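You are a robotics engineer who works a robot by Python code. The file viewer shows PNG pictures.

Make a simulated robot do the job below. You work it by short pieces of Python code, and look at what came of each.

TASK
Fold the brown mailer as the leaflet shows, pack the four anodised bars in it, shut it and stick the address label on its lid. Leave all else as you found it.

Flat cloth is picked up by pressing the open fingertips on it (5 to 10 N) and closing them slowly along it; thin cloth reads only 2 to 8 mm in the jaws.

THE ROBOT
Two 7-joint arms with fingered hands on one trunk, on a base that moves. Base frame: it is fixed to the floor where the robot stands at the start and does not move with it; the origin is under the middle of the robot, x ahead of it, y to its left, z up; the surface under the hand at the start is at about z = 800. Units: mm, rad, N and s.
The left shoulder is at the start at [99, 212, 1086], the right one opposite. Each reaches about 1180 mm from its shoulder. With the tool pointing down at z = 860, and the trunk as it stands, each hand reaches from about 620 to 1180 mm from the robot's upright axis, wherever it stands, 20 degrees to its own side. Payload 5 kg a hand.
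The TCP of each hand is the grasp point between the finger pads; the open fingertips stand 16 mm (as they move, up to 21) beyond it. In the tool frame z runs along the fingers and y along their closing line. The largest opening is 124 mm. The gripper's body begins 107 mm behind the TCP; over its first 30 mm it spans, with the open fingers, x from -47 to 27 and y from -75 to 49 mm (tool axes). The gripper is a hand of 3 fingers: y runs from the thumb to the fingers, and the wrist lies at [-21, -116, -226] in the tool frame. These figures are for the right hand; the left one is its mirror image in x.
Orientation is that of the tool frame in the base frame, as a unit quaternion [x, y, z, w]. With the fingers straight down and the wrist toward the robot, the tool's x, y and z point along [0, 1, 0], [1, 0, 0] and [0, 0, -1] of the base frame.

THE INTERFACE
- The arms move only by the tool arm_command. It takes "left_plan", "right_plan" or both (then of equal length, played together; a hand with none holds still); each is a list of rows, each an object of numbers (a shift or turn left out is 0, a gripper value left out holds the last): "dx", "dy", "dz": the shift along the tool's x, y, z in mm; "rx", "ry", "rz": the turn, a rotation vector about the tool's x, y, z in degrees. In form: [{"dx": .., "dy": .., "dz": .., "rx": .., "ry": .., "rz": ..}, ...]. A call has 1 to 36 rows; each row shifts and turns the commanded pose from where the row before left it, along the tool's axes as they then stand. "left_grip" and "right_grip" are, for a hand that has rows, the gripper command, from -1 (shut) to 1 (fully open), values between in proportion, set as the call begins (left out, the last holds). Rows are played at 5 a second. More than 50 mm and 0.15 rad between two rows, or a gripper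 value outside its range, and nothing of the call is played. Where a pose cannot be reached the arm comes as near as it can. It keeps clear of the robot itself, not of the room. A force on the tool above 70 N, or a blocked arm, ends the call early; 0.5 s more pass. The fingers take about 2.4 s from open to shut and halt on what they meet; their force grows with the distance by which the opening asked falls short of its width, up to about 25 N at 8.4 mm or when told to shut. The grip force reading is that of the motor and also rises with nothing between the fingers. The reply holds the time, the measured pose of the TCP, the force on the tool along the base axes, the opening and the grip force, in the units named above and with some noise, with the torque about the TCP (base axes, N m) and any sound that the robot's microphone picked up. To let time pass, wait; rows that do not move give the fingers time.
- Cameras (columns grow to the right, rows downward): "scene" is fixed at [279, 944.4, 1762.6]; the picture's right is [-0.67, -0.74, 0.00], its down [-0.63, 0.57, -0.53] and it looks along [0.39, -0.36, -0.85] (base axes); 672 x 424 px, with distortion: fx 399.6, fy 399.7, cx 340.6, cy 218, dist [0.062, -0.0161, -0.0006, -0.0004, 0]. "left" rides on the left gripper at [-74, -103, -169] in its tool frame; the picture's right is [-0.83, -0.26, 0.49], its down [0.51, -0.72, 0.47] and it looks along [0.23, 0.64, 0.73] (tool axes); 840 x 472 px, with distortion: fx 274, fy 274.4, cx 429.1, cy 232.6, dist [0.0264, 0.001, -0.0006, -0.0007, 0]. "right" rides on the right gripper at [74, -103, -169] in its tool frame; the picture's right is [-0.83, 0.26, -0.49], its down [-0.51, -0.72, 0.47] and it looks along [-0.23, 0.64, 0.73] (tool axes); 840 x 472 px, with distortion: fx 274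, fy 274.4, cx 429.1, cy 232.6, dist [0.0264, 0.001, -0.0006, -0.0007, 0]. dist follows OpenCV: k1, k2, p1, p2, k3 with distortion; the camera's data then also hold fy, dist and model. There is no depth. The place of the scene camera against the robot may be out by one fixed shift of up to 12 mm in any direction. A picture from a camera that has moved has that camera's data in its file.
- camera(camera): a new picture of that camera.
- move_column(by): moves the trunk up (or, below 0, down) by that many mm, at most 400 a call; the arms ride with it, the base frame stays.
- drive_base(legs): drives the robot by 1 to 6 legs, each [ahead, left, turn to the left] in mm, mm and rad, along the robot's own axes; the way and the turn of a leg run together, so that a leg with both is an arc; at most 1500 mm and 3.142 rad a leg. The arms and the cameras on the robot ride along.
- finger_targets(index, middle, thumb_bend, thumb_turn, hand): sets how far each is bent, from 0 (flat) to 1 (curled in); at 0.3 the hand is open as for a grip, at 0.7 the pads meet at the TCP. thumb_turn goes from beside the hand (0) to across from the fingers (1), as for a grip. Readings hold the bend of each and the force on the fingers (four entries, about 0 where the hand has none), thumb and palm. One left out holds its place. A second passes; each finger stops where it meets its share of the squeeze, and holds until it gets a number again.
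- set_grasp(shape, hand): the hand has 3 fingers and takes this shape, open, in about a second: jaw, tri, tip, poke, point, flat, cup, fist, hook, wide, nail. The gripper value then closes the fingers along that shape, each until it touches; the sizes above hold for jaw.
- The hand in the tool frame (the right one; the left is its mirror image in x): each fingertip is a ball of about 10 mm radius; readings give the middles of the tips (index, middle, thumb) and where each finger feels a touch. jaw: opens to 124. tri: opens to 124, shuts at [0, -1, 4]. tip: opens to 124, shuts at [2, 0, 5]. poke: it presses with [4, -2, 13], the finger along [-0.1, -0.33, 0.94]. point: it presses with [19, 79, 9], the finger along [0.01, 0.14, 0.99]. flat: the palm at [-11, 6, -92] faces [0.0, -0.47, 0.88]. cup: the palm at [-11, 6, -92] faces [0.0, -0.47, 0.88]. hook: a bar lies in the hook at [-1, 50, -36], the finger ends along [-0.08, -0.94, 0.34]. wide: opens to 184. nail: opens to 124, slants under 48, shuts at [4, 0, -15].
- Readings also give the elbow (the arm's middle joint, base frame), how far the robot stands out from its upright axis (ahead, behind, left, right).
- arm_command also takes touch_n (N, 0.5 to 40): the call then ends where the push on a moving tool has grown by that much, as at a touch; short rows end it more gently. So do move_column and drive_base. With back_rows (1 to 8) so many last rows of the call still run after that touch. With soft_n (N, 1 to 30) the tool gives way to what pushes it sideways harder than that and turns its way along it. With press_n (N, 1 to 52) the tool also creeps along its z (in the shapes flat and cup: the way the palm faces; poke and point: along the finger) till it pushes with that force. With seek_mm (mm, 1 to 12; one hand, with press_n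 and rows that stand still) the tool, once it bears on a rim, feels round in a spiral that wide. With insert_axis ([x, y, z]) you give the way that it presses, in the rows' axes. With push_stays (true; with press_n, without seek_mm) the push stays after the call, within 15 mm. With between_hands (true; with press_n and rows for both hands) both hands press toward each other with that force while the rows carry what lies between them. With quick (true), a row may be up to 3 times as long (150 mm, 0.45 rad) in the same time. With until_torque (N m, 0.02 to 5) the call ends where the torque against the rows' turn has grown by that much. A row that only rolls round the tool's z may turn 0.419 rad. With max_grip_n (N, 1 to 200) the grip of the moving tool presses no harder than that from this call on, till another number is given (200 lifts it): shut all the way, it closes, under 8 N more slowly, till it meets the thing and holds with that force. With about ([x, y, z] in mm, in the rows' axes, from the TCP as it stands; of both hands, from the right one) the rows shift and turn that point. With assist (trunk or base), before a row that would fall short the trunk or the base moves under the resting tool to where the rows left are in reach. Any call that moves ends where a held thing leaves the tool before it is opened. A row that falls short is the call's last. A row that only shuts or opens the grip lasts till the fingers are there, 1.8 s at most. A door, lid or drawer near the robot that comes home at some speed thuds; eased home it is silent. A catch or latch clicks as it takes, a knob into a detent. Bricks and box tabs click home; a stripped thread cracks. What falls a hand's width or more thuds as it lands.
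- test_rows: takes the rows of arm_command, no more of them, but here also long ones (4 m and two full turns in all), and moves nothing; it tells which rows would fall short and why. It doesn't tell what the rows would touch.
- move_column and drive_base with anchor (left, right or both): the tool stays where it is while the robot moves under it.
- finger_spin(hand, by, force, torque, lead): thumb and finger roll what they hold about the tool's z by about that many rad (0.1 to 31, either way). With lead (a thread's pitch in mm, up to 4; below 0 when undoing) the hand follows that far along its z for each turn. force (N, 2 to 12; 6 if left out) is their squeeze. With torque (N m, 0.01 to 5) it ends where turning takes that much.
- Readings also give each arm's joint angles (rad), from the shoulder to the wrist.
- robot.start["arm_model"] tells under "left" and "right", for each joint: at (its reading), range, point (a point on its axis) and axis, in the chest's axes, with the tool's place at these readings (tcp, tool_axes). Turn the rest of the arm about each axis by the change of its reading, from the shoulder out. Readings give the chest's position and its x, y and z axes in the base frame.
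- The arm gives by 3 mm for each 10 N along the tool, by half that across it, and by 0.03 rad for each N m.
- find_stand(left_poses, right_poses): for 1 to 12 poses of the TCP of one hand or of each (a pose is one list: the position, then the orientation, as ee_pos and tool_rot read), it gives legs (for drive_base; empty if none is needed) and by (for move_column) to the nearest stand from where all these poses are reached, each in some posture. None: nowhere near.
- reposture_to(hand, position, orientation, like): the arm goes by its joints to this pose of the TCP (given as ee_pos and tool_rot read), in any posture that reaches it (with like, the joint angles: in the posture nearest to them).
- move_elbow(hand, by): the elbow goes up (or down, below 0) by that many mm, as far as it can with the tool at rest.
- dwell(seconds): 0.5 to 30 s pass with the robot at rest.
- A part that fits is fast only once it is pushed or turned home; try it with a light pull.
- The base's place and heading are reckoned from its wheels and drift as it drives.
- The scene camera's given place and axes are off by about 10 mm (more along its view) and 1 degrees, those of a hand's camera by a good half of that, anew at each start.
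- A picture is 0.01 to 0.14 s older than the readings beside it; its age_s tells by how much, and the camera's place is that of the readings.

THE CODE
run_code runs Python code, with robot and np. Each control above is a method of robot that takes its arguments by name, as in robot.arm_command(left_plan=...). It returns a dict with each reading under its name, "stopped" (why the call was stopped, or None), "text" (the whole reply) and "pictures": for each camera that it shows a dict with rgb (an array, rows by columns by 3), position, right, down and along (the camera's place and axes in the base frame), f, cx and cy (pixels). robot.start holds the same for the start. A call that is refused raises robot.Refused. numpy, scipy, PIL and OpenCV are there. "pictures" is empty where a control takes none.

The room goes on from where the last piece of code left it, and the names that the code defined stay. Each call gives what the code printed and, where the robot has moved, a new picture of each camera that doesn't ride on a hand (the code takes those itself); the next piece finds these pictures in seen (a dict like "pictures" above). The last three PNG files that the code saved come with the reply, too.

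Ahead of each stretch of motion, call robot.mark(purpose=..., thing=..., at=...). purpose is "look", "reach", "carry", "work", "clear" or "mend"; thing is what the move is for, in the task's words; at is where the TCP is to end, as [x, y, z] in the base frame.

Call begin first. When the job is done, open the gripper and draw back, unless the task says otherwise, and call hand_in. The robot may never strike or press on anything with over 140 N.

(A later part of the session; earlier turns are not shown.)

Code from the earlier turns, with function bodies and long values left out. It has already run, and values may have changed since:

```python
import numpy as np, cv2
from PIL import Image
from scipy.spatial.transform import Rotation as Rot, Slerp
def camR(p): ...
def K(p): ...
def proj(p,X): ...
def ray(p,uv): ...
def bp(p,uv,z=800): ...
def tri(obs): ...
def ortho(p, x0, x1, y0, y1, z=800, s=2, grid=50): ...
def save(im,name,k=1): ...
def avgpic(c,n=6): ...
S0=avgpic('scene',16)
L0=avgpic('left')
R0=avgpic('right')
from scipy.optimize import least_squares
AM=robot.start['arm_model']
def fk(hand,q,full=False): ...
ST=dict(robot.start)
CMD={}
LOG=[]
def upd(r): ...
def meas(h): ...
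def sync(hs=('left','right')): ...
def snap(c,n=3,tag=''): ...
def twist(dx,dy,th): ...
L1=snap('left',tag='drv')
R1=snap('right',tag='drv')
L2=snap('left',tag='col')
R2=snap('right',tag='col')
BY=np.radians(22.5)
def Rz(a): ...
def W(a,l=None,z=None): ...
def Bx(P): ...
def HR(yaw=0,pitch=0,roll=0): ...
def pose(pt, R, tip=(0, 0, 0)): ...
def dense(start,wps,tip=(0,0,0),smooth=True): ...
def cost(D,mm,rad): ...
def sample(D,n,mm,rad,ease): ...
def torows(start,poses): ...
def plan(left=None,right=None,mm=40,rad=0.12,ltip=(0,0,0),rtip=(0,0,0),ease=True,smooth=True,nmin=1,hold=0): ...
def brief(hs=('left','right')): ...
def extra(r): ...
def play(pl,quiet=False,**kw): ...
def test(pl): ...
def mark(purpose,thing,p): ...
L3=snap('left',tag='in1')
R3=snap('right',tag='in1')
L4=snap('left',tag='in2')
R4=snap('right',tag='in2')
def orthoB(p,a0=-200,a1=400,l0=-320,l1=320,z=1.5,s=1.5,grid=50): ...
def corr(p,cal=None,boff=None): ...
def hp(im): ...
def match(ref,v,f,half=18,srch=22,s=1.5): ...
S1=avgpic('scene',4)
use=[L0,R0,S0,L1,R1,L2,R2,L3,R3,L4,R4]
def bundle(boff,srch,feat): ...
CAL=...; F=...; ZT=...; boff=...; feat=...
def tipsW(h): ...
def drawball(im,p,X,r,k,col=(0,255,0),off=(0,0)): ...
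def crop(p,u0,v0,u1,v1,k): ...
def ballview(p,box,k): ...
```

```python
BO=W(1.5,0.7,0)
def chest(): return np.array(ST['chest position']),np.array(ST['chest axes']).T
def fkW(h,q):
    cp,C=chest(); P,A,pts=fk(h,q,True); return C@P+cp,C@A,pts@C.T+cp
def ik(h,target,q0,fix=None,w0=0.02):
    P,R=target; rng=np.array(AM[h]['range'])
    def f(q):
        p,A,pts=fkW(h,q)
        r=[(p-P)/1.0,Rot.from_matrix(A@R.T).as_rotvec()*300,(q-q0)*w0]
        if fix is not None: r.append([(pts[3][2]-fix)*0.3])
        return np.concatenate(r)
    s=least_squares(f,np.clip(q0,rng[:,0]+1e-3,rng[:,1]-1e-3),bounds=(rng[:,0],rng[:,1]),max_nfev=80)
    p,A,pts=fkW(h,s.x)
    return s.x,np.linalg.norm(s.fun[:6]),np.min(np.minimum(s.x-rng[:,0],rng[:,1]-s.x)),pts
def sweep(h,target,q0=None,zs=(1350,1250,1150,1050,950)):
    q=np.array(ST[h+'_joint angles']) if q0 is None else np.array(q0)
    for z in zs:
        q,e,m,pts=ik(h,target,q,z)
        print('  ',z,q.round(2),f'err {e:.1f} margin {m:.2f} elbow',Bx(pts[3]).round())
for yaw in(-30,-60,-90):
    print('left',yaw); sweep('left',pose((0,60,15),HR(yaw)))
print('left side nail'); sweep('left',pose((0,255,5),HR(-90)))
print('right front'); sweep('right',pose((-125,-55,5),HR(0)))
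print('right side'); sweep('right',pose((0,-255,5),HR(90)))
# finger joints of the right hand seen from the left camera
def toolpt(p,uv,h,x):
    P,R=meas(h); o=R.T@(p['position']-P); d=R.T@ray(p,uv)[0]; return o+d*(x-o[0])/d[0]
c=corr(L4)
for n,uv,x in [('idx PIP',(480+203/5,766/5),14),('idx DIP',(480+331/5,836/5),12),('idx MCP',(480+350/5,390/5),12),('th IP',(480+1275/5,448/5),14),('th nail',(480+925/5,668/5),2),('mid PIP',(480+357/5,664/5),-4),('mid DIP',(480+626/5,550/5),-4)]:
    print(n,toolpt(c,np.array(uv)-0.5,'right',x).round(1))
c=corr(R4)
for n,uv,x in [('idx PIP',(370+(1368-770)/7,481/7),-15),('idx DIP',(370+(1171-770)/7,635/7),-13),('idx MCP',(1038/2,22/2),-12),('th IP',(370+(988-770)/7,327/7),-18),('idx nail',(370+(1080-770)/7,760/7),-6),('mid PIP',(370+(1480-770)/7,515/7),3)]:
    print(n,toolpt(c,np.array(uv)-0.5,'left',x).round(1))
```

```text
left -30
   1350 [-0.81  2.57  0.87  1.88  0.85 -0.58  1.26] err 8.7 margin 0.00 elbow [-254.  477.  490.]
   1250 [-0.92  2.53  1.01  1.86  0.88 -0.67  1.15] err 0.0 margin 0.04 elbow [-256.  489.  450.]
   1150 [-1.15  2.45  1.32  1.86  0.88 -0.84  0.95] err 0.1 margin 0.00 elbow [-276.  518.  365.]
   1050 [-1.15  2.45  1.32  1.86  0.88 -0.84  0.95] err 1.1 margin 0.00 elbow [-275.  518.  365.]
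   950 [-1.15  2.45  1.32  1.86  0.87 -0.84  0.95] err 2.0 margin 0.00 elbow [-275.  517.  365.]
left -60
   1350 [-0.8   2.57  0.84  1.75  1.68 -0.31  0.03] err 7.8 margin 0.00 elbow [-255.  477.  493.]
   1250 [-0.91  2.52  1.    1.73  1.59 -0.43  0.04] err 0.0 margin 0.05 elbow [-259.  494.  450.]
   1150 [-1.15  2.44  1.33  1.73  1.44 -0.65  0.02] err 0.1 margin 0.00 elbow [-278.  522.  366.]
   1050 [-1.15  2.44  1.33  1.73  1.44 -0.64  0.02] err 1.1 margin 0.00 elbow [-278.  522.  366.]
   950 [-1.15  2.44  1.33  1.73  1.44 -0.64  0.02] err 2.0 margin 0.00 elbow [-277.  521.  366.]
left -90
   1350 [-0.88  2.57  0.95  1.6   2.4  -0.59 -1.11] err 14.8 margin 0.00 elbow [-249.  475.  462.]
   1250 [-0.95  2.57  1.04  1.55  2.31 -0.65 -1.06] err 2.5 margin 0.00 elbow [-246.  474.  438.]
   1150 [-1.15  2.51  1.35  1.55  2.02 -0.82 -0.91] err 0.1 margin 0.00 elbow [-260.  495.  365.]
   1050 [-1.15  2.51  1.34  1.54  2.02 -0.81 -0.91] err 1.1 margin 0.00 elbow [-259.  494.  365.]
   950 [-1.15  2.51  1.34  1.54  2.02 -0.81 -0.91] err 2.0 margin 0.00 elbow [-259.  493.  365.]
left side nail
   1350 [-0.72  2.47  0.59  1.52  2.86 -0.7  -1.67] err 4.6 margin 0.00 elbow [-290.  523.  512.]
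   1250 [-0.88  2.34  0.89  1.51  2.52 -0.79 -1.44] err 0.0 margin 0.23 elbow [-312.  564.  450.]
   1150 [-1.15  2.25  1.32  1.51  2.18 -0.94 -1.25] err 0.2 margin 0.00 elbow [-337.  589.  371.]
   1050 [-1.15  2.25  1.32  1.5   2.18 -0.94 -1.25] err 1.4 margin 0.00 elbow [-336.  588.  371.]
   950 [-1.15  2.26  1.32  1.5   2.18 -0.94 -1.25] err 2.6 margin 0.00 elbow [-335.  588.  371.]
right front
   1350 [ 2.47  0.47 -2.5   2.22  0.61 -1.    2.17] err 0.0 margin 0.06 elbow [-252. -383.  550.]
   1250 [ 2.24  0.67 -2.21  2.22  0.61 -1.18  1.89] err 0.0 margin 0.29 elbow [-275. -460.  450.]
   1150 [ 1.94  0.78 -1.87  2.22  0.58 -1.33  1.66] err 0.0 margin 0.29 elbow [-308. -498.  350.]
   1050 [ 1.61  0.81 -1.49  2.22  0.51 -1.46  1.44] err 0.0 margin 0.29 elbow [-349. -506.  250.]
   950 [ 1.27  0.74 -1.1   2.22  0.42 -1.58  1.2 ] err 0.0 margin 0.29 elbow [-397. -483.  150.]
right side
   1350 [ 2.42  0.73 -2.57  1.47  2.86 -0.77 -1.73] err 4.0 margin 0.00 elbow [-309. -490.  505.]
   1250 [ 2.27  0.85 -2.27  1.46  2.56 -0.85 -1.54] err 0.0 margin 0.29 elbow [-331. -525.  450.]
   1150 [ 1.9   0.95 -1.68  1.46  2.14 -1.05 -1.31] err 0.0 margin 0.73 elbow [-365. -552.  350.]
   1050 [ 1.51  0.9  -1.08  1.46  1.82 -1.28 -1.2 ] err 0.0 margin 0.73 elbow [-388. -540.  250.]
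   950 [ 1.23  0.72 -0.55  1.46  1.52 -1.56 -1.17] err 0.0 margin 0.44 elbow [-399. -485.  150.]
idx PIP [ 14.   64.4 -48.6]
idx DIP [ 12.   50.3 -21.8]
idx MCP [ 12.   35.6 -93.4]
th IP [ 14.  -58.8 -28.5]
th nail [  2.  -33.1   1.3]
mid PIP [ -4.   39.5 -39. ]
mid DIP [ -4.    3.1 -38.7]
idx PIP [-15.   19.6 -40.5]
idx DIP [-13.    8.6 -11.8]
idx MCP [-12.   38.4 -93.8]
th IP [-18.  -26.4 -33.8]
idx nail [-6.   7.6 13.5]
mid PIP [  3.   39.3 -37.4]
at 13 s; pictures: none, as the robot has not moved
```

```python
qL=np.array(ST['left_joint angles'])
for yaw,pt in((-60,(0,80,150)),(-45,(-20,150,170)),(-30,(-100,300,200))):
    tg=pose(pt,HR(yaw))
    for ez in (1200,1100,1000):
        q,e,m,pts=ik('left',tg,np.array([1.7,0.9,-1.3,1.8,1.5,-1.0,0.0]),ez)
        tr=np.array([Bx(fkW('left',qL+(q-qL)*t)[0]) for t in np.linspace(0,1,9)])
        print(yaw,ez,q.round(2),round(e,1),round(m,2),Bx(pts[3]).round(),'mid',tr[4].round(),'minz',tr[:,2].min().round())
```

```text
-60 1200 [ 2.06  0.78 -1.61  1.8   1.56 -0.87 -0.02] 0.0 0.71 [-298.  550.  400.] mid [-78. 579. 150.] minz 89.0
-60 1100 [ 1.75  0.74 -1.2   1.8   1.39 -1.11 -0.05] 0.0 0.71 [-304.  538.  300.] mid [-85. 590. 155.] minz 79.0
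-60 1000 [ 1.48  0.61 -0.82  1.8   1.23 -1.37 -0.12] 0.0 0.63 [-314.  491.  200.] mid [-95. 600. 148.] minz 61.0
-45 1200 [ 2.05  0.94 -1.56  1.95  1.37 -0.94  0.29] 0.0 0.57 [-350.  603.  400.] mid [-91. 575. 182.] minz 119.0
-45 1100 [ 1.69  0.88 -1.11  1.95  1.26 -1.17  0.22] 0.0 0.57 [-353.  588.  300.] mid [-93. 575. 185.] minz 114.0
-45 1000 [ 1.41  0.73 -0.71  1.95  1.13 -1.42  0.12] 0.0 0.57 [-355.  541.  200.] mid [-100.  579.  177.] minz 99.0
-30 1200 [ 1.99  1.3  -1.43  2.17  1.34 -1.03  0.41] 0.0 0.34 [-500.  691.  400.] mid [-119.  563.  246.] minz 153.0
-30 1100 [ 1.37  1.19 -0.71  2.17  1.26 -1.26  0.34] 0.0 0.34 [-492.  674.  300.] mid [-103.  522.  240.] minz 153.0
-30 1000 [ 1.12  0.97 -0.33  2.17  1.16 -1.5   0.25] 0.0 0.34 [-476.  628.  200.] mid [-109.  522.  230.] minz 153.0
at 13 s; pictures: none, as the robot has not moved
```

```python
def repost(h,tg,like):
    r=upd(robot.reposture_to(hand=h,position=[float(v) for v in tg[0]],orientation=[float(v) for v in Rot.from_matrix(tg[1]).as_quat()],like=[float(v) for v in like]))
    extra(r); CMD[h]=tg; brief([h]); return r
tg=pose((-10,90,160),HR(-60))
q,e,m,pts=ik('left',tg,np.array([1.7,0.9,-1.3,1.8,1.5,-1.0,0.0]),1100)
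mark('mend','brown mailer',tg[0])
try: repost('left',tg,q)
except robot.Refused as ex: print('refused',ex)
```

```text
refused it found no way there; nothing moved
at 13 s; pictures: scene
```

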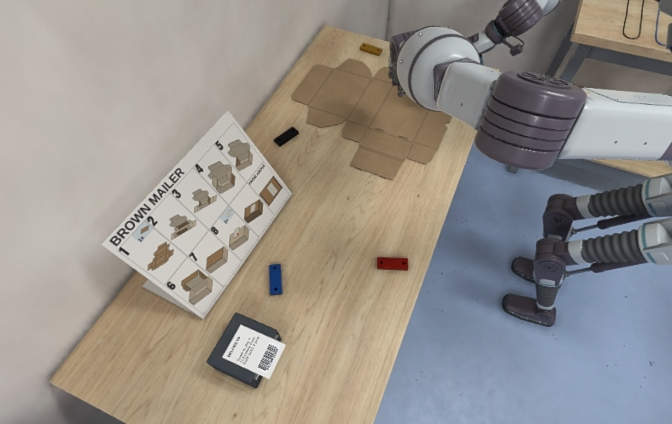

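```python
tg=pose((-10,110,170),HR(-60))
q,e,m,pts=ik('left',tg,np.array([1.7,0.9,-1.3,1.8,1.5,-1.0,0.0]),1100)
qm=qL+(q-qL)*0.52; qm[3]=2.0
Pm,Am,pts=fkW('left',qm); print(qm.round(2),Bx(Pm).round(),(Rz(-BY)@Am).round(2),Bx(pts).round())
for a,b in((qL,qm),(qm,q)):
    tr=np.array([Bx(fkW('left',a+(b-a)*t)[0]) for t in np.linspace(0,1,7)])
    d=tr[-1]-tr[0]; d/=np.linalg.norm(d)
    print(tr.round().tolist(),np.linalg.norm(np.cross(tr-tr[0],d),axis=1).max())
```

```text
[ 0.59  1.59 -0.14  2.    1.66 -0.85 -0.11] [-121.  485.  165.] [[ 0.49  0.87  0.  ]
 [ 0.87 -0.49 -0.03]
 [-0.03  0.02 -1.  ]] [[-664.  156.  410.]
 [-664.  240.  410.]
 [-664.  384.  413.]
 [-627.  719.  417.]
 [-484.  692.  408.]
 [-212.  567.  388.]
 [-183.  550.  345.]]
[[-2.0, 92.0, 153.0], [12.0, 233.0, 193.0], [-4.0, 355.0, 223.0], [-38.0, 445.0, 234.0], [-76.0, 498.0, 223.0], [-106.0, 511.0, 196.0], [-121.0, 485.0, 165.0]] 98.01328963281061
[[-121.0, 485.0, 165.0], [-109.0, 460.0, 139.0], [-88.0, 411.0, 121.0], [-63.0, 343.0, 116.0], [-39.0, 265.0, 124.0], [-21.0, 185.0, 143.0], [-10.0, 110.0, 170.0]] 53.98797729886913
at 13 s; pictures: none, as the robot has not moved
```

```python
qg=q.copy()
tm=pose((-115,480,190),HR(-59))
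qm2,e,m,pts=ik('left',tm,np.array([0.7,1.5,-0.25,2.0,1.66,-0.85,-0.11]),w0=0.5); print(qm2.round(2),e)
mark('mend','brown mailer',tm[0])
try:
    repost('left',tm,qm2)
    L5=snap('left',tag='mid'); save(L5['rgb'],'a.png',2)
    mark('reach','brown mailer',tg[0])
    repost('left',tg,qg)
except robot.Refused as ex: print('refused',ex)
```

```text
[ 0.99  1.32 -0.29  1.84  1.81 -1.32 -0.69] 0.0015207743002297403
L t=19.0 tcp[-113.9  480.7  189.5] err[ 1.1  0.7 -0.5] 0.2deg F[-0.6  0.   0.4] gap 0.0 ff[0.0, 0.1, 0.0, 0.0, 0.1, 0.1]
   tips[[-117.1, 478.2, 185.8], [-105.3, 492.0, 246.3], [-123.5, 480.7, 238.9]] q[1.023, 1.328, -0.286, 1.843, 1.817, -1.328, -0.679] elb[-573.  701.  303.]
L t=22.0 tcp[ -8.8 108.5 171. ] err[ 1.2 -1.5  1. ] 0.2deg F[-1.   0.4 -0.1] gap 0.0 ff[0.0, 0.0, 0.1, 0.0, 0.0, 0.0]
   tips[[-12.1, 106.0, 167.3], [-0.1, 119.8, 227.8], [-18.4, 108.8, 220.4]] q[1.735, 0.787, -1.093, 1.85, 1.419, -1.199, -0.068] elb[-315.  554.  285.]
at 22 s; pictures: scene, a.png
```

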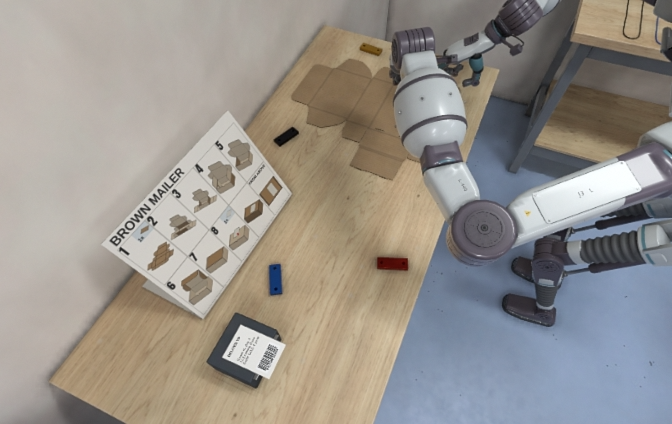

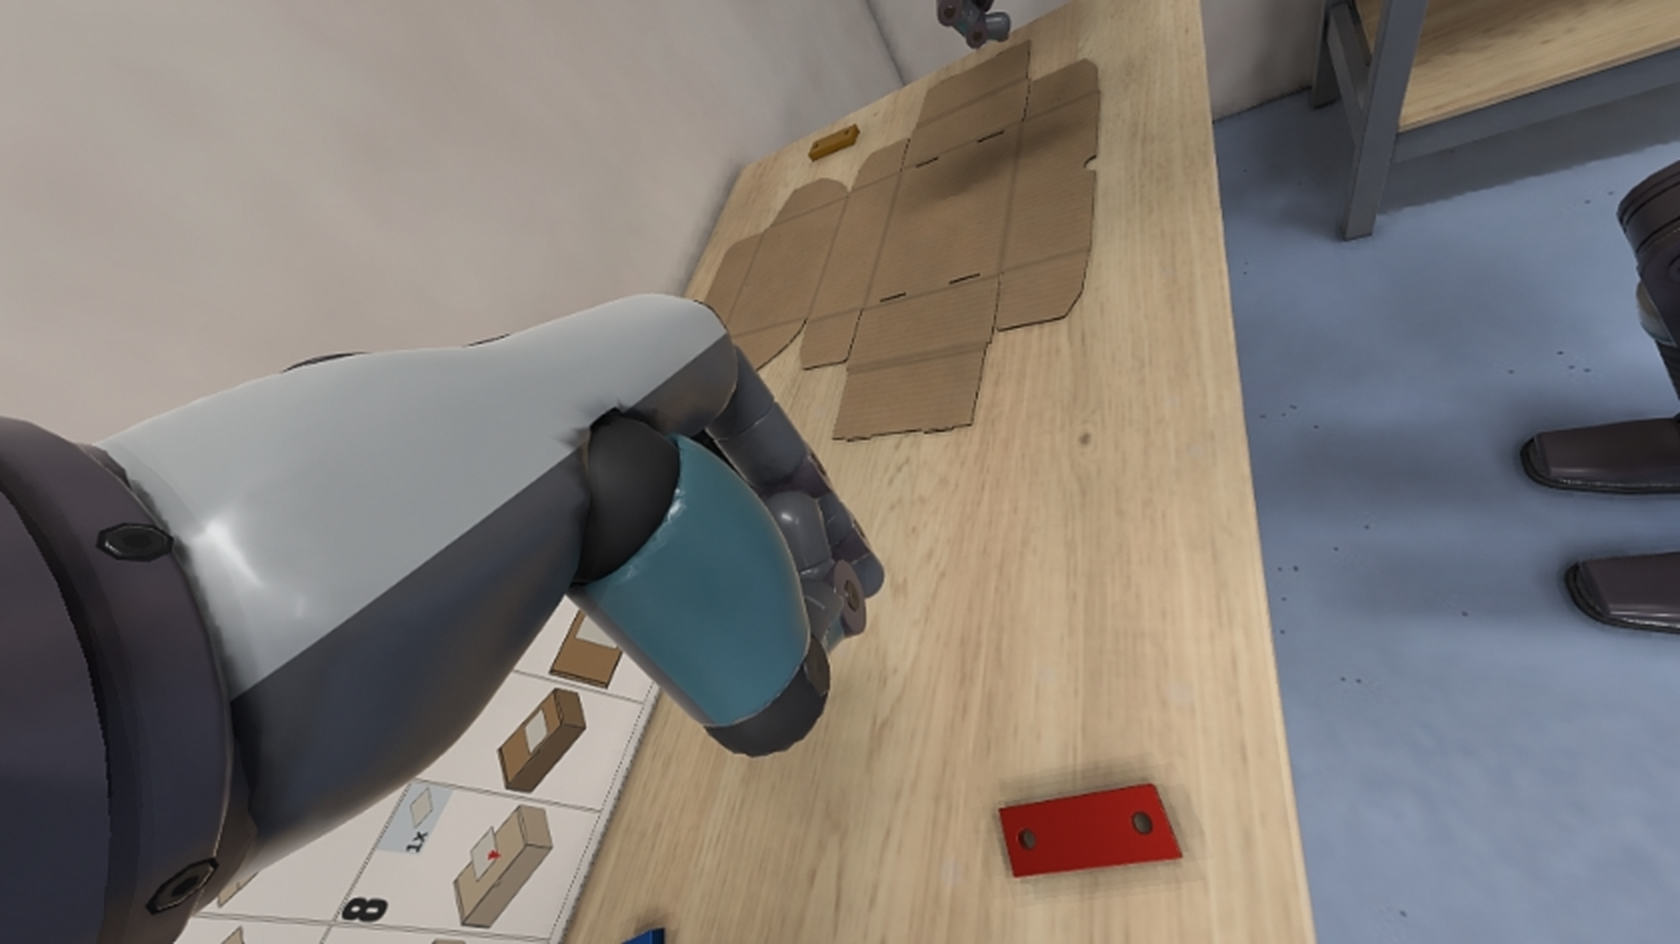

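```python
POKE_L=np.array([-4.1,0.5,3.7]); TH_R=np.array([2.2,-34.2,-16.4]); IX_R=np.array([2.8,33.1,-14.3])
pL=pose((15,60,24),HR(-72),POKE_L); pR=pose((-170,-45,25),HR(0,4),TH_R)
mark('reach','brown mailer',pR[0])
play(plan(left=[pL],right=[pR],mm=35))
r=play(plan(left=[pose((15,60,5),HR(-72),POKE_L)],mm=3,ease=False),touch_n=3)
r=play(plan(right=[pose((-170,-45,7),HR(0,4),TH_R)],mm=2,ease=False),touch_n=2)
La=snap('left');Ra=snap('right')
save(La['rgb'],'a.png',1.7);save(Ra['rgb'],'b.png',1.7)
```

```text
>> left joints allow a turn about the tool's z of: [2.618, -3.142] | right joints allow a turn about the tool's z of: [1.396, -4.538]
L t=23.7 tcp[19.3 61.2 28.5] err[ 0.5 -0.5  0.8] 0.4deg F[ 0.1 -0.2 -0.6] gap 0.0 ff[0.0, 0.0, 0.1, 0.0, 0.0, 0.1]
   tips[[15.5, 59.5, 24.8], [30.6, 70.4, 85.2], [10.3, 63.4, 78.0]] q[1.59, 0.639, -1.175, 1.618, 1.433, -1.072, -0.424] elb[-302.  499.  225.]
R t=23.7 tcp[-134.1  -47.7    9.5] err[ 0.6 -0.5 -1.5] 0.3deg F[ 0.2  0.1 -0.4] gap 44.6 ff[0.1, 0.1, 0.0, 0.0, 0.1, 0.0]
   tips[[-102.1, -44.7, 26.1], [-142.4, -60.2, 65.9], [-169.4, -45.5, 23.5]] q[1.66, 0.805, -1.564, 2.278, 0.431, -1.482, 1.52] elb[-338. -502.  256.]
  >> left_touch: [[-8.2, 6.0, 15.6], -, -] | left joints allow a turn about the tool's z of: [2.618, -3.142] | stopped in row 6 (left hand): the force on the tool changed by as much as was asked; the commanded pose now lies on the row's line, as far along as the tool got
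  STOPPED: stopped in row 6 (left hand): the force on the tool changed by as much as was asked; the commanded pose now lies on the row's line, as far along as the tool got
L t=25.4 tcp[19.  61.  18.7] err[ 0.3 -0.8 10. ] 0.2deg F[ 0.6 -0.2  0.7] gap 0.0 ff[0.4, 0.0, 0.1, 0.1, 0.0, 0.0]
   tips[[15.3, 59.2, 15.0], [30.2, 70.0, 75.5], [9.9, 63.1, 68.1]] q[1.576, 0.637, -1.173, 1.614, 1.424, -1.061, -0.431] elb[-300.  500.  220.]
  >> right joints allow a turn about the tool's z of: [1.396, -4.538] | stopped in row 9 (right hand): the force on the tool changed by as much as was asked; the commanded pose now lies on the row's line, as far along as the tool got
  STOPPED: stopped in row 9 (right hand): the force on the tool changed by as much as was asked; the commanded pose now lies on the row's line, as far along as the tool got
R t=27.7 tcp[-132.7  -46.    -3.5] err[2.  1.2 3.5] 0.4deg F[-0.3 -0.4 -1.2] gap 45.6 ff[0.3, 0.0, 0.0, 0.0, 0.0, 0.1]
   tips[[-100.7, -43.0, 13.1], [-141.0, -58.5, 52.9], [-168.0, -43.9, 10.5]] q[1.637, 0.801, -1.569, 2.264, 0.405, -1.468, 1.522] elb[-344. -501.  249.]
at 28 s; pictures: scene, a.png, b.png
```

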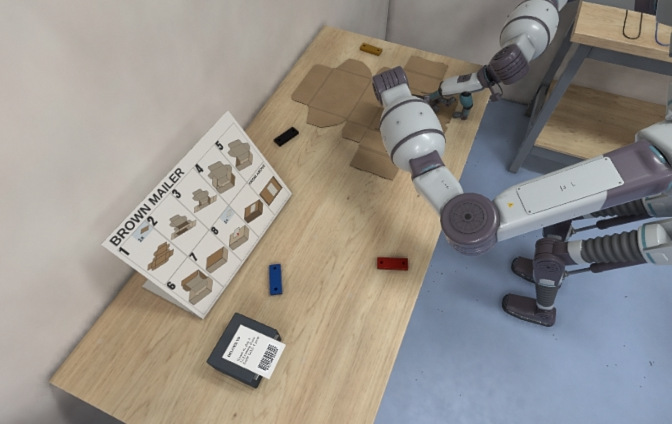

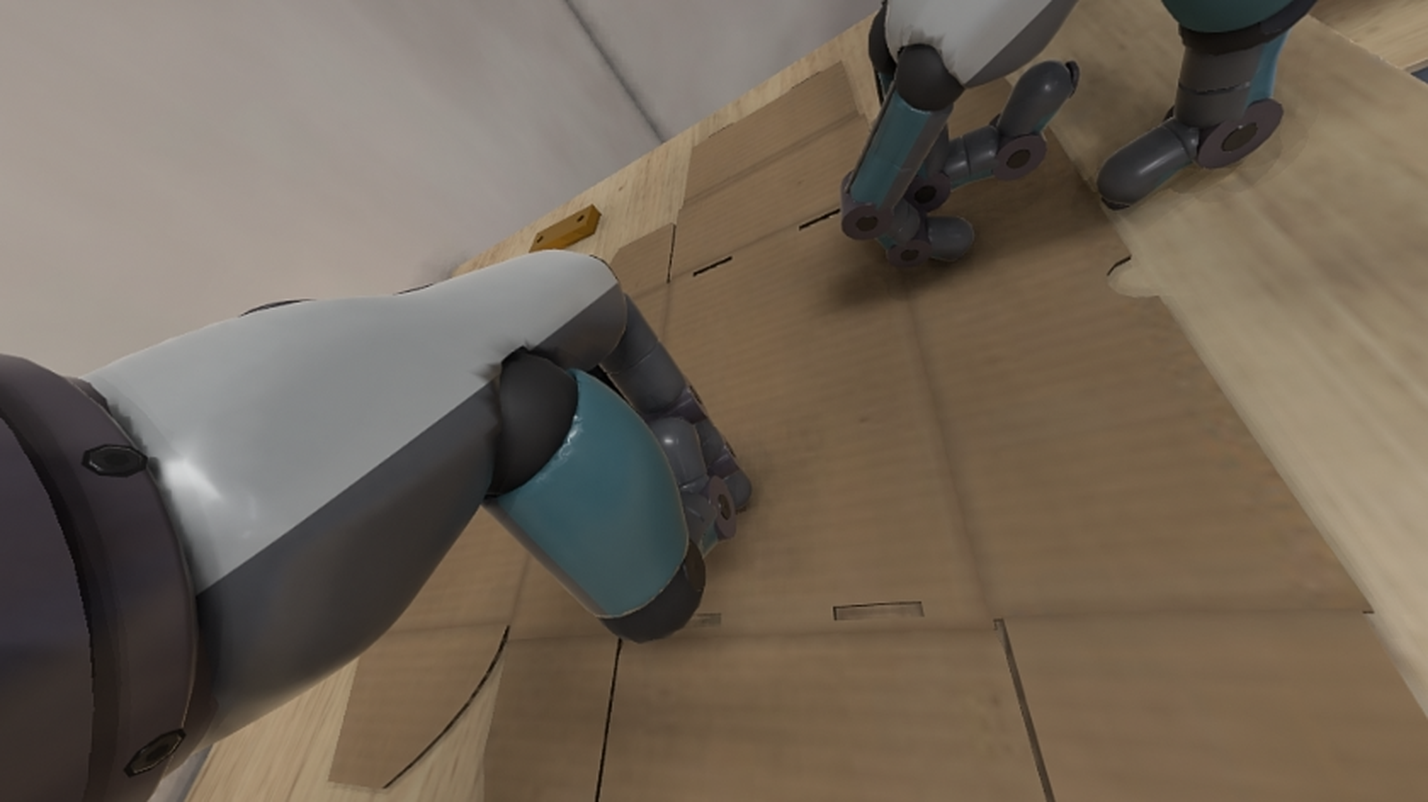

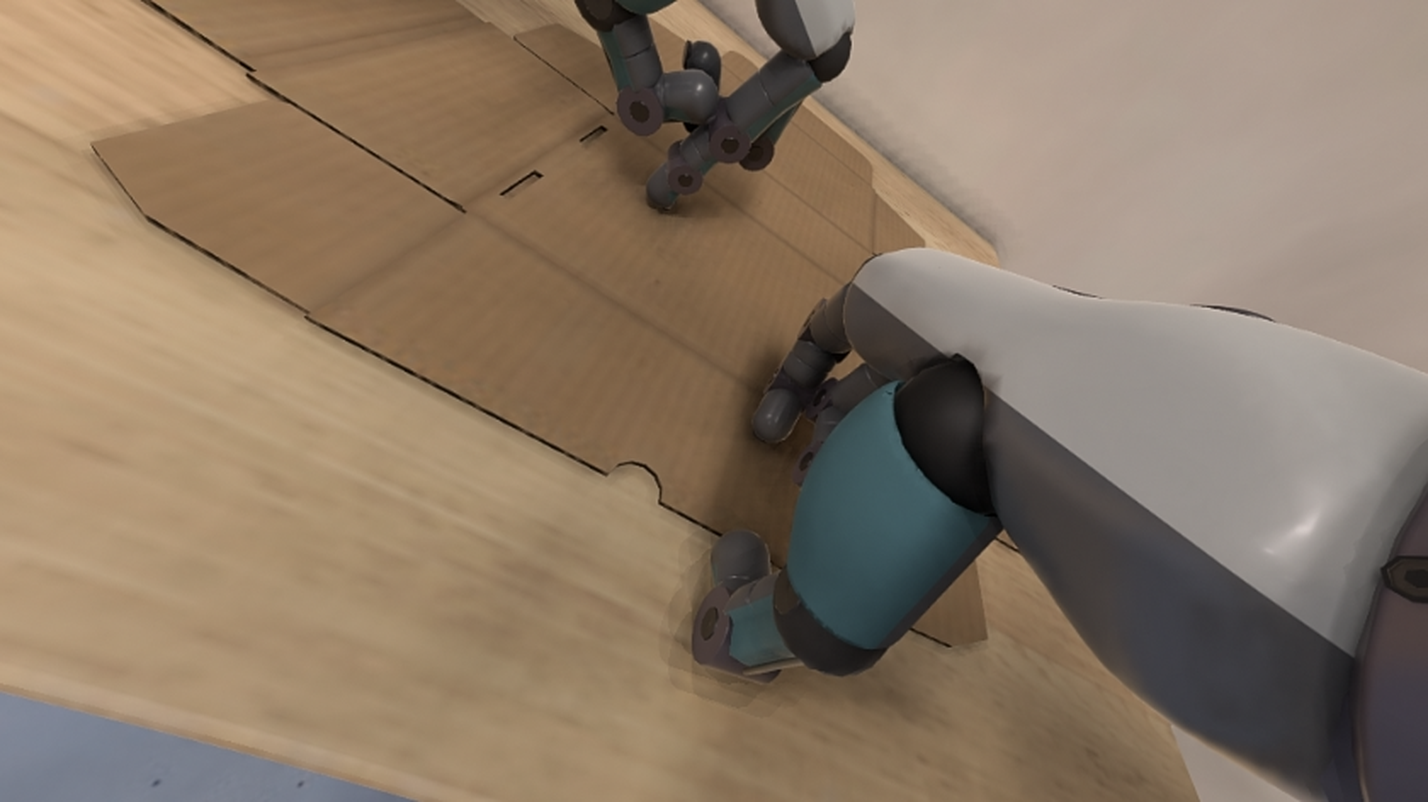

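```python
rs=[robot.camera(camera='right') for _ in range(6)]
print(rs[0]['text'][:1500])
for r in rs: print(r.get('right_ee_pos'),r.get('right_contact_force'),r.get('left_ee_pos'),r['pictures']['right']['position'],r.get('time_s'))
print(LOG[-1])
```

```text
taken
None None None [665.8  24.7 957.4] None
None None None [665.8  24.7 957.4] None
None None None [665.8  24.7 957.4] None
None None None [665.8  24.7 957.4] None
None None None [665.8  24.7 957.4] None
None None None [665.8  24.7 957.4] None
time_s: 27.7
left_ee_pos: [898.8, 158.8, 818.7]
left_tool_rot: [0.938, 0.347, -0.001, -0.001]
left_contact_force: [-0.7, 0.0, 0.4]
left_ft_torque: [0.02, 0.0, 0.0]
left_finger_gap: 0.0
left_gripper_force: 0.1
left_shape: poke
left_bend: [0.71, 0.93, 1.0, 1.0]
left_finger forces: [0.2, 0.0, 0.0, 0.0, 0.1, 0.0]
left_fingertips: [[-4.1, 0.5, 3.7], [13.3, -5.3, -56.8], [-8.1, -5.0, -49.4]]
left_joint angles: [1.576, 0.637, -1.175, 1.614, 1.424, -1.061, -0.431]
left_elbow: [435.7, 442.1, 1020.2]
right_ee_pos: [799.6, 1.9, 796.5]
right_tool_rot: [0.553, 0.832, 0.028, 0.021]
right_contact_force: [-0.1, -0.5, -1.2]
right_ft_torque: [-0.02, -0.01, 0.01]
right_finger_gap: 45.6
right_gripper_force: 0.1
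right_shape: nail
right_bend: [0.64, 0.93, 0.46, 1.0]
right_finger forces: [0.3, 0.0, 0.0, 0.0, 0.0, 0.1]
right_fingertips: [[2.8, 33.1, -14.3], [-12.7, -4.4, -56.8], [2.2, -34.2, -16.4]]
right_joint angles: [1.637, 0.801, -1.569, 2.264, 0.405, -1.468, 1.522]
right_elbow: [778.9, -499.4, 1049.4]
right joints allow a turn about the tool's z of: [1.396, -4.538]
trunk travel left (down, up): [-401.0, 163.0]
robot x, y, heading: [212.2, -163.3, 0.384]
stands out: [811.0, 271.0, 563.0, 606.0]
chest position: [265.0, -138.0, 1215.6]
chest axes: [[0.804, 0.3302, -0.4945], [-0.3799, 0.925, 0.0], [0.4575, 0.1879, 0.8692]]
stopped in row 9 (right hand): the force on the tool changed by as much as was asked; the commanded pose now lies on the row's line, as far along as the tool got
at 28 s; pictures: none, as the robot has not moved
```

```python
def still(h,n=3): return {h:[CMD[h]]*n}
def axis_tool(h,vbox): return [float(v) for v in CMD[h][1].T@(Rz(BY)@np.array(vbox,float))]
mark('work','brown mailer',CMD['left'][0])
r=play(still('left',5),press_n=12,push_stays=True,insert_axis=axis_tool('left',(0,0,-1)))
mark('work','brown mailer',W(-125,-45,0))
play(plan(right=[pose((-167,-45,11.5),HR(0,9),TH_R)],rtip=TH_R,rad=0.04))
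r=play(still('right',4),press_n=2.5,insert_axis=axis_tool('right',(0,0,-1)))
brief(['left'])
La=snap('left'); save(crop(La,480,0,800,200,4.5),'a.png')
```

```text
>> left_mean force: [0.7, -0.01, 10.31] | left_still pressing with: 12 | left_touch: [[-8.4, 5.3, 15.8], -, -] | right_mean force: [0.02, 0.1, 0.16] | left joints allow a turn about the tool's z of: [2.618, -3.142]
L t=29.2 tcp[18.9 60.5 17.8] err[-0.1 -0.5 -0.9] 0.5deg F[-0.  -0.5 13.3] gap 0.0 ff[12.6, 0.1, 0.0, 0.1, 0.1, 0.0]
   tips[[14.4, 58.2, 14.4], [29.8, 69.9, 74.6], [9.6, 62.9, 67.2]] q[1.573, 0.635, -1.171, 1.611, 1.426, -1.056, -0.436] elb[-305.  496.  218.]
  >> left_still pressing with: 12 | left_touch: [[-7.6, 4.7, 14.4], -, -] | right joints allow a turn about the tool's z of: [0.698, -1.396]
R t=31.3 tcp[-131.7  -47.6    1.7] err[-1.  -0.4  1. ] 0.3deg F[-0.5 -0.1 -0.2] gap 46.0 ff[0.0, 0.1, 0.1, 0.0, 0.1, 0.0]
   tips[[-101.2, -44.7, 21.0], [-144.8, -60.4, 57.1], [-168.0, -45.6, 12.6]] q[1.616, 0.812, -1.581, 2.29, 0.29, -1.473, 1.548] elb[-348. -505.  245.]
  >> left_mean force: [-0.62, 0.93, 12.48] | left_still pressing with: 12 | left_touch: [[-7.5, 5.5, 16.0], -, -] | right_mean force: [-0.2, -0.11, 1.5] | right_touch: [-, -, [2.0, -34.6, -5.6]] | right joints allow a turn about the tool's z of: [0.698, -1.396]
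R t=32.5 tcp[-132.3  -48.2   -1. ] err[-1.6 -1.  -1.7] 0.2deg F[-0.7 -0.4  2.6] gap 46.3 ff[0.0, 0.0, 0.1, 0.0, 3.1, 0.1]
   tips[[-101.8, -45.4, 18.2], [-145.3, -61.1, 54.4], [-168.7, -46.7, 10.3]] q[1.611, 0.812, -1.581, 2.286, 0.288, -1.47, 1.548] elb[-351. -507.  241.]
L t=32.5 tcp[18.3 61.9 17.4] err[-0.6  1.4 -0.4] 0.0deg F[-0.6  1.5 13.2] gap 0.0 ff[13.0, 0.1, 0.1, 0.0, 0.1, 0.0]
   tips[[14.7, 59.4, 14.3], [29.2, 71.3, 74.2], [8.7, 63.2, 67.1]] q[1.573, 0.637, -1.171, 1.611, 1.426, -1.058, -0.436] elb[-302.  499.  219.]
at 33 s; pictures: scene, a.png
```

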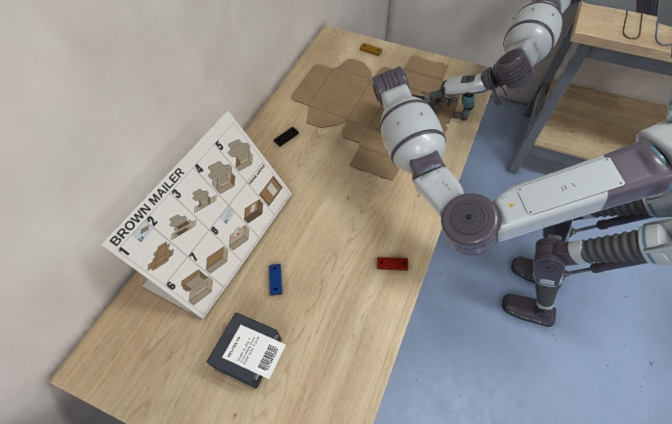

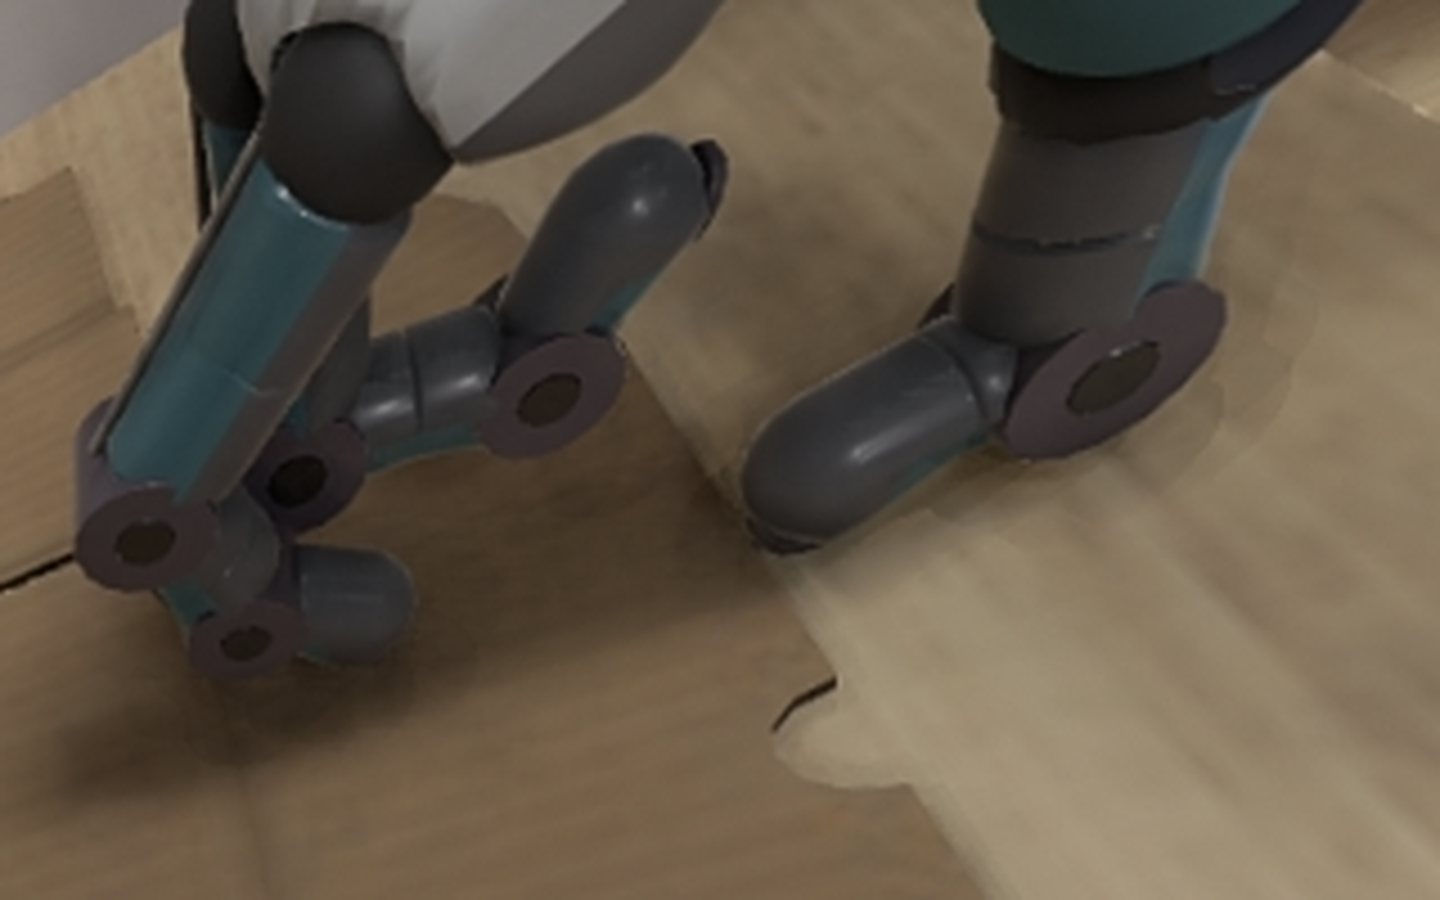

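```python
def shifted(h,d): return (CMD[h][0]+Rz(BY)@np.array(d,float),CMD[h][1])
_extra=extra
def extra(r):
    ex=[l for l in r['text'].split('\n') if not any(l.startswith(k+':') for k in robot.start.keys()) and 'joints allow' not in l and not l.startswith('stopped')]
    if ex: print('  >>',' | '.join(ex))
    if r['stopped']: print('  STOPPED:',r['stopped'][:150])
mark('work','brown mailer',shifted('right',(14,0,0))[0])
r=play(plan(right=[shifted('right',(16,0,0))],mm=1.6,ease=False),press_n=2.5,insert_axis=axis_tool('right',(0,0,-1)),touch_n=5)
La=snap('left'); save(crop(La,480,0,800,200,4.5),'a.png')
```

```text
>> left_still pressing with: 12 | left_touch: [[-8.7, 6.4, 15.0], -, -] | right_touch: [-, -, [2.8, -37.3, -5.6]]
  STOPPED: stopped in row 4 (right hand): the force on the tool changed by as much as was asked; the commanded pose now lies on the row's line, as far along as t
R t=33.7 tcp[-130.9  -47.6    1.6] err[-14.7   0.6   2.6] 0.3deg F[-1.6 -1.1  3.6] gap 47.6 ff[0.0, 0.1, 0.0, 0.1, 3.1, 0.0]
   tips[[-100.4, -44.6, 20.8], [-143.9, -60.6, 57.0], [-168.3, -44.4, 12.0]] q[1.611, 0.81, -1.576, 2.283, 0.295, -1.468, 1.541] elb[-348. -506.  242.]
at 34 s; pictures: scene, a.png
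```

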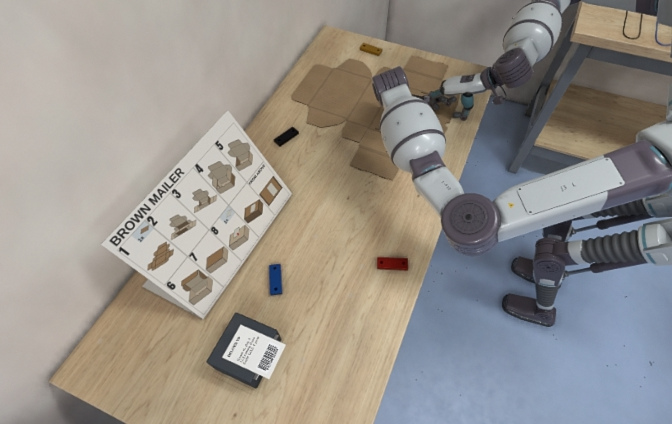

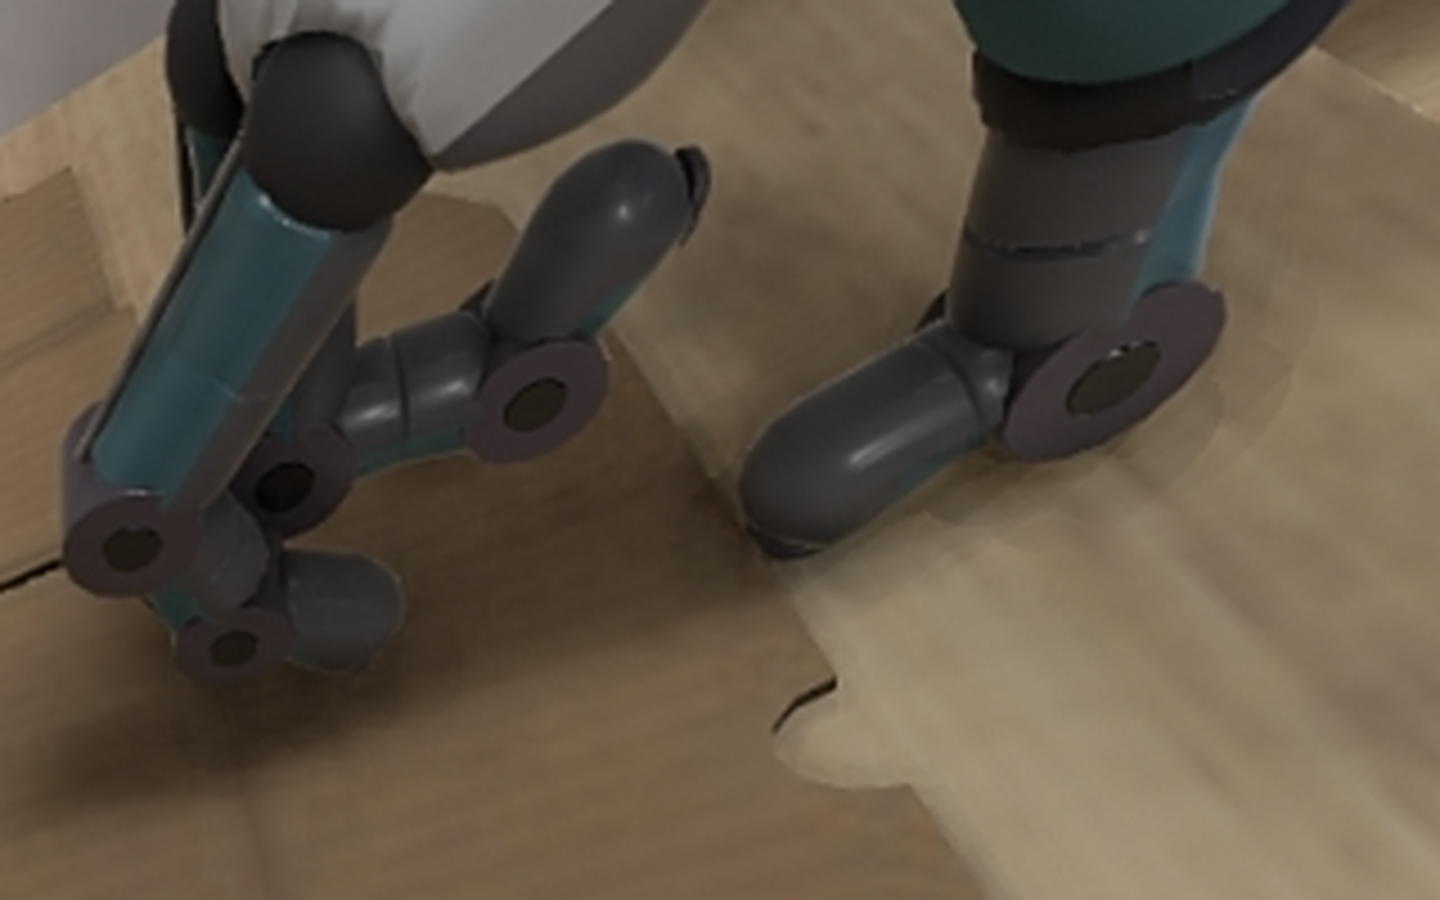

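```python
def drawpts(im,p,X,k,off,col=(255,255,0),rad=1):
    for q in (proj(p,X)+0.5-np.array(off))*k:
        if abs(q).max()<5000: cv2.circle(im,(int(q[0]),int(q[1])),rad,col,-1)
La=snap('left',8); c=corr(La)
box=(620,70,720,140);k=14
im=crop(La,*box,k)
im=np.clip(im.astype(float)*1.8,0,255).astype(np.uint8)
T=tipsW('right')[2]; drawball(im,c,T,10.5,k,(0,255,0),box[:2])
tb=Bx(T)
drawpts(im,c,W(np.array([(tb[0]+d,tb[1]+e,-0.3) for d in (0,5,10) for e in (-5,0,5)])),k,box[:2],(255,0,0),2)
drawpts(im,c,W(np.array([(-157,l,1.3) for l in np.arange(-70,-20,3)])),k,box[:2],(255,255,0),2)
save(im,'a.png')
for x in (2,7,9): print(toolpt(corr(L4),np.array((480+925/5,668/5))-0.5,'right',x))
```

```text
[   2.          -14.57277842 -122.37235401]
[   7.          -12.62486953 -127.36803355]
[   9.          -11.84570598 -129.36630537]
at 34 s; pictures: a.png
```

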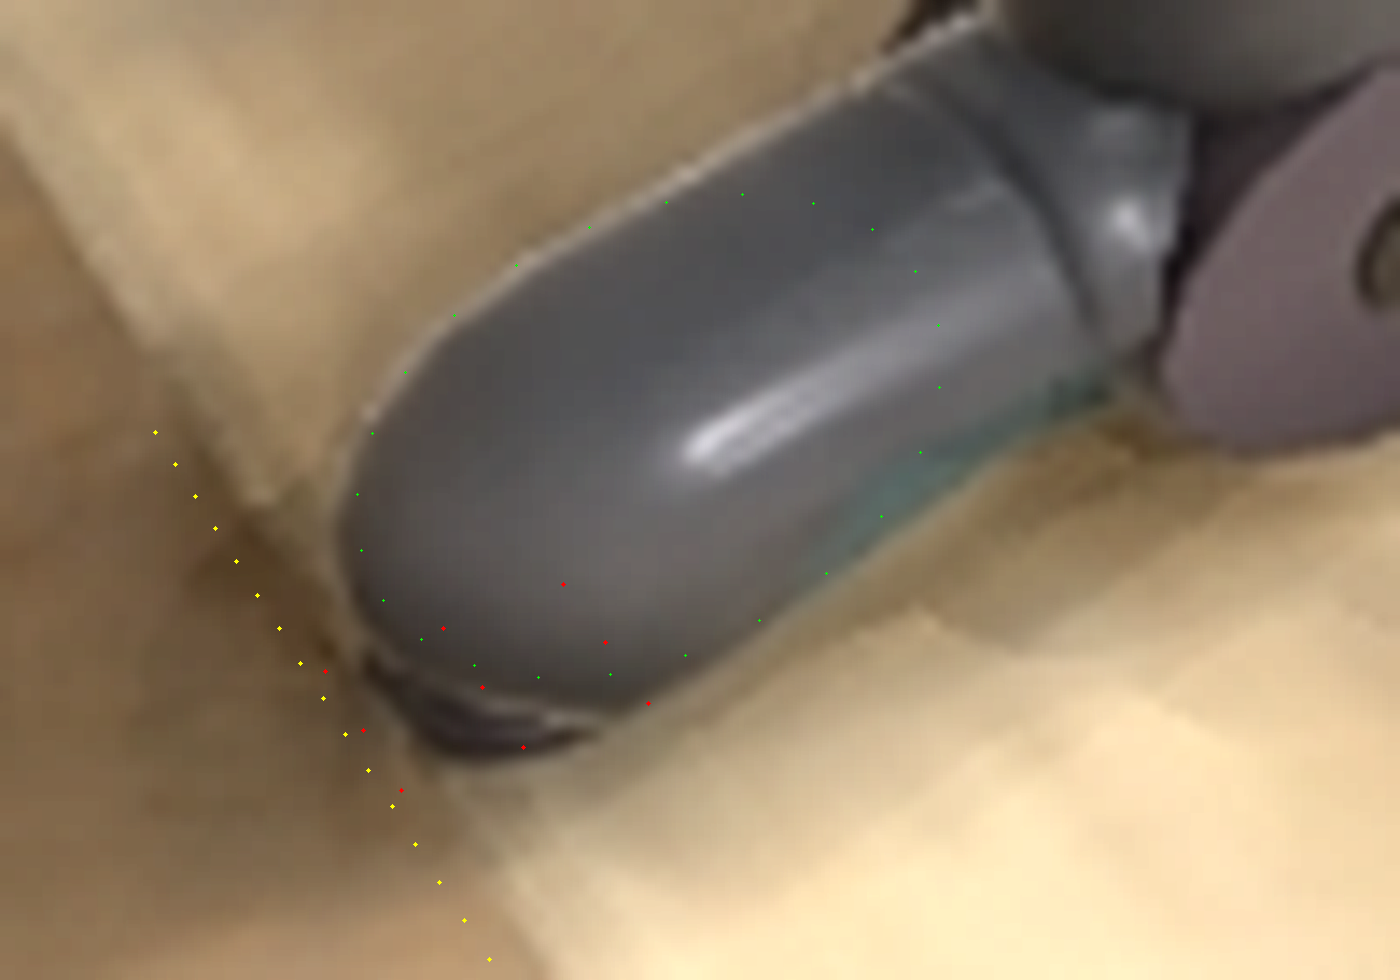

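```python
def tipnow(h,i): return np.array(ST[h+'_fingertips'][i])
def nailview(cam,h,i,half=(50,35),k=12,gain=1.6,n=6):
    p=snap(cam,n); c=corr(p); T=tipsW(h)[i]; u,v=proj(c,T)[0]
    u0=int(np.clip(u-half[0],0,840-2*half[0])); v0=int(np.clip(v-half[1]+5,0,472-2*half[1]))
    im=crop(p,u0,v0,u0+2*half[0],v0+2*half[1],k); im=np.clip(im.astype(float)*gain,0,255).astype(np.uint8)
    return im,p
b=Bx(CMD['right'][0]+CMD['right'][1]@TH_R); print(b)
r=play(plan(right=[pose(b+np.array([5,0,0.3]),HR(0,4.5),TH_R)],rtip=TH_R,mm=1.5,rad=0.015,ease=False,hold=2),press_n=1.5,insert_axis=axis_tool('right',(0,0,-1)))
im,La=nailview('left','right',2); save(im,'a.png')
```

```text
[-167.2454775   -45.70372201   12.57447534]
  >> left_mean force: [1.17, 1.69, 12.15] | left_still pressing with: 12 | left_touch: [[-8.0, 6.4, 14.9], -, -] | right_mean force: [-4.91, -3.87, 1.45] | right_touch: [[7.7, 28.9, -4.4], -, [-1.7, -27.8, -5.5]]
R t=35.9 tcp[-126.7  -47.6   -3.8] err[ 0.2  0.3 -3. ] 0.1deg F[-7.1 -1.8  1.5] gap 46.5 ff[0.7, 0.0, 0.1, 0.0, 7.7, 0.0]
   tips[[-94.9, -44.8, 13.1], [-135.7, -60.2, 52.5], [-162.3, -45.3, 10.5]] q[1.623, 0.801, -1.552, 2.25, 0.398, -1.463, 1.508] elb[-346. -501.  246.]
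at 36 s; pictures: scene, a.png
```

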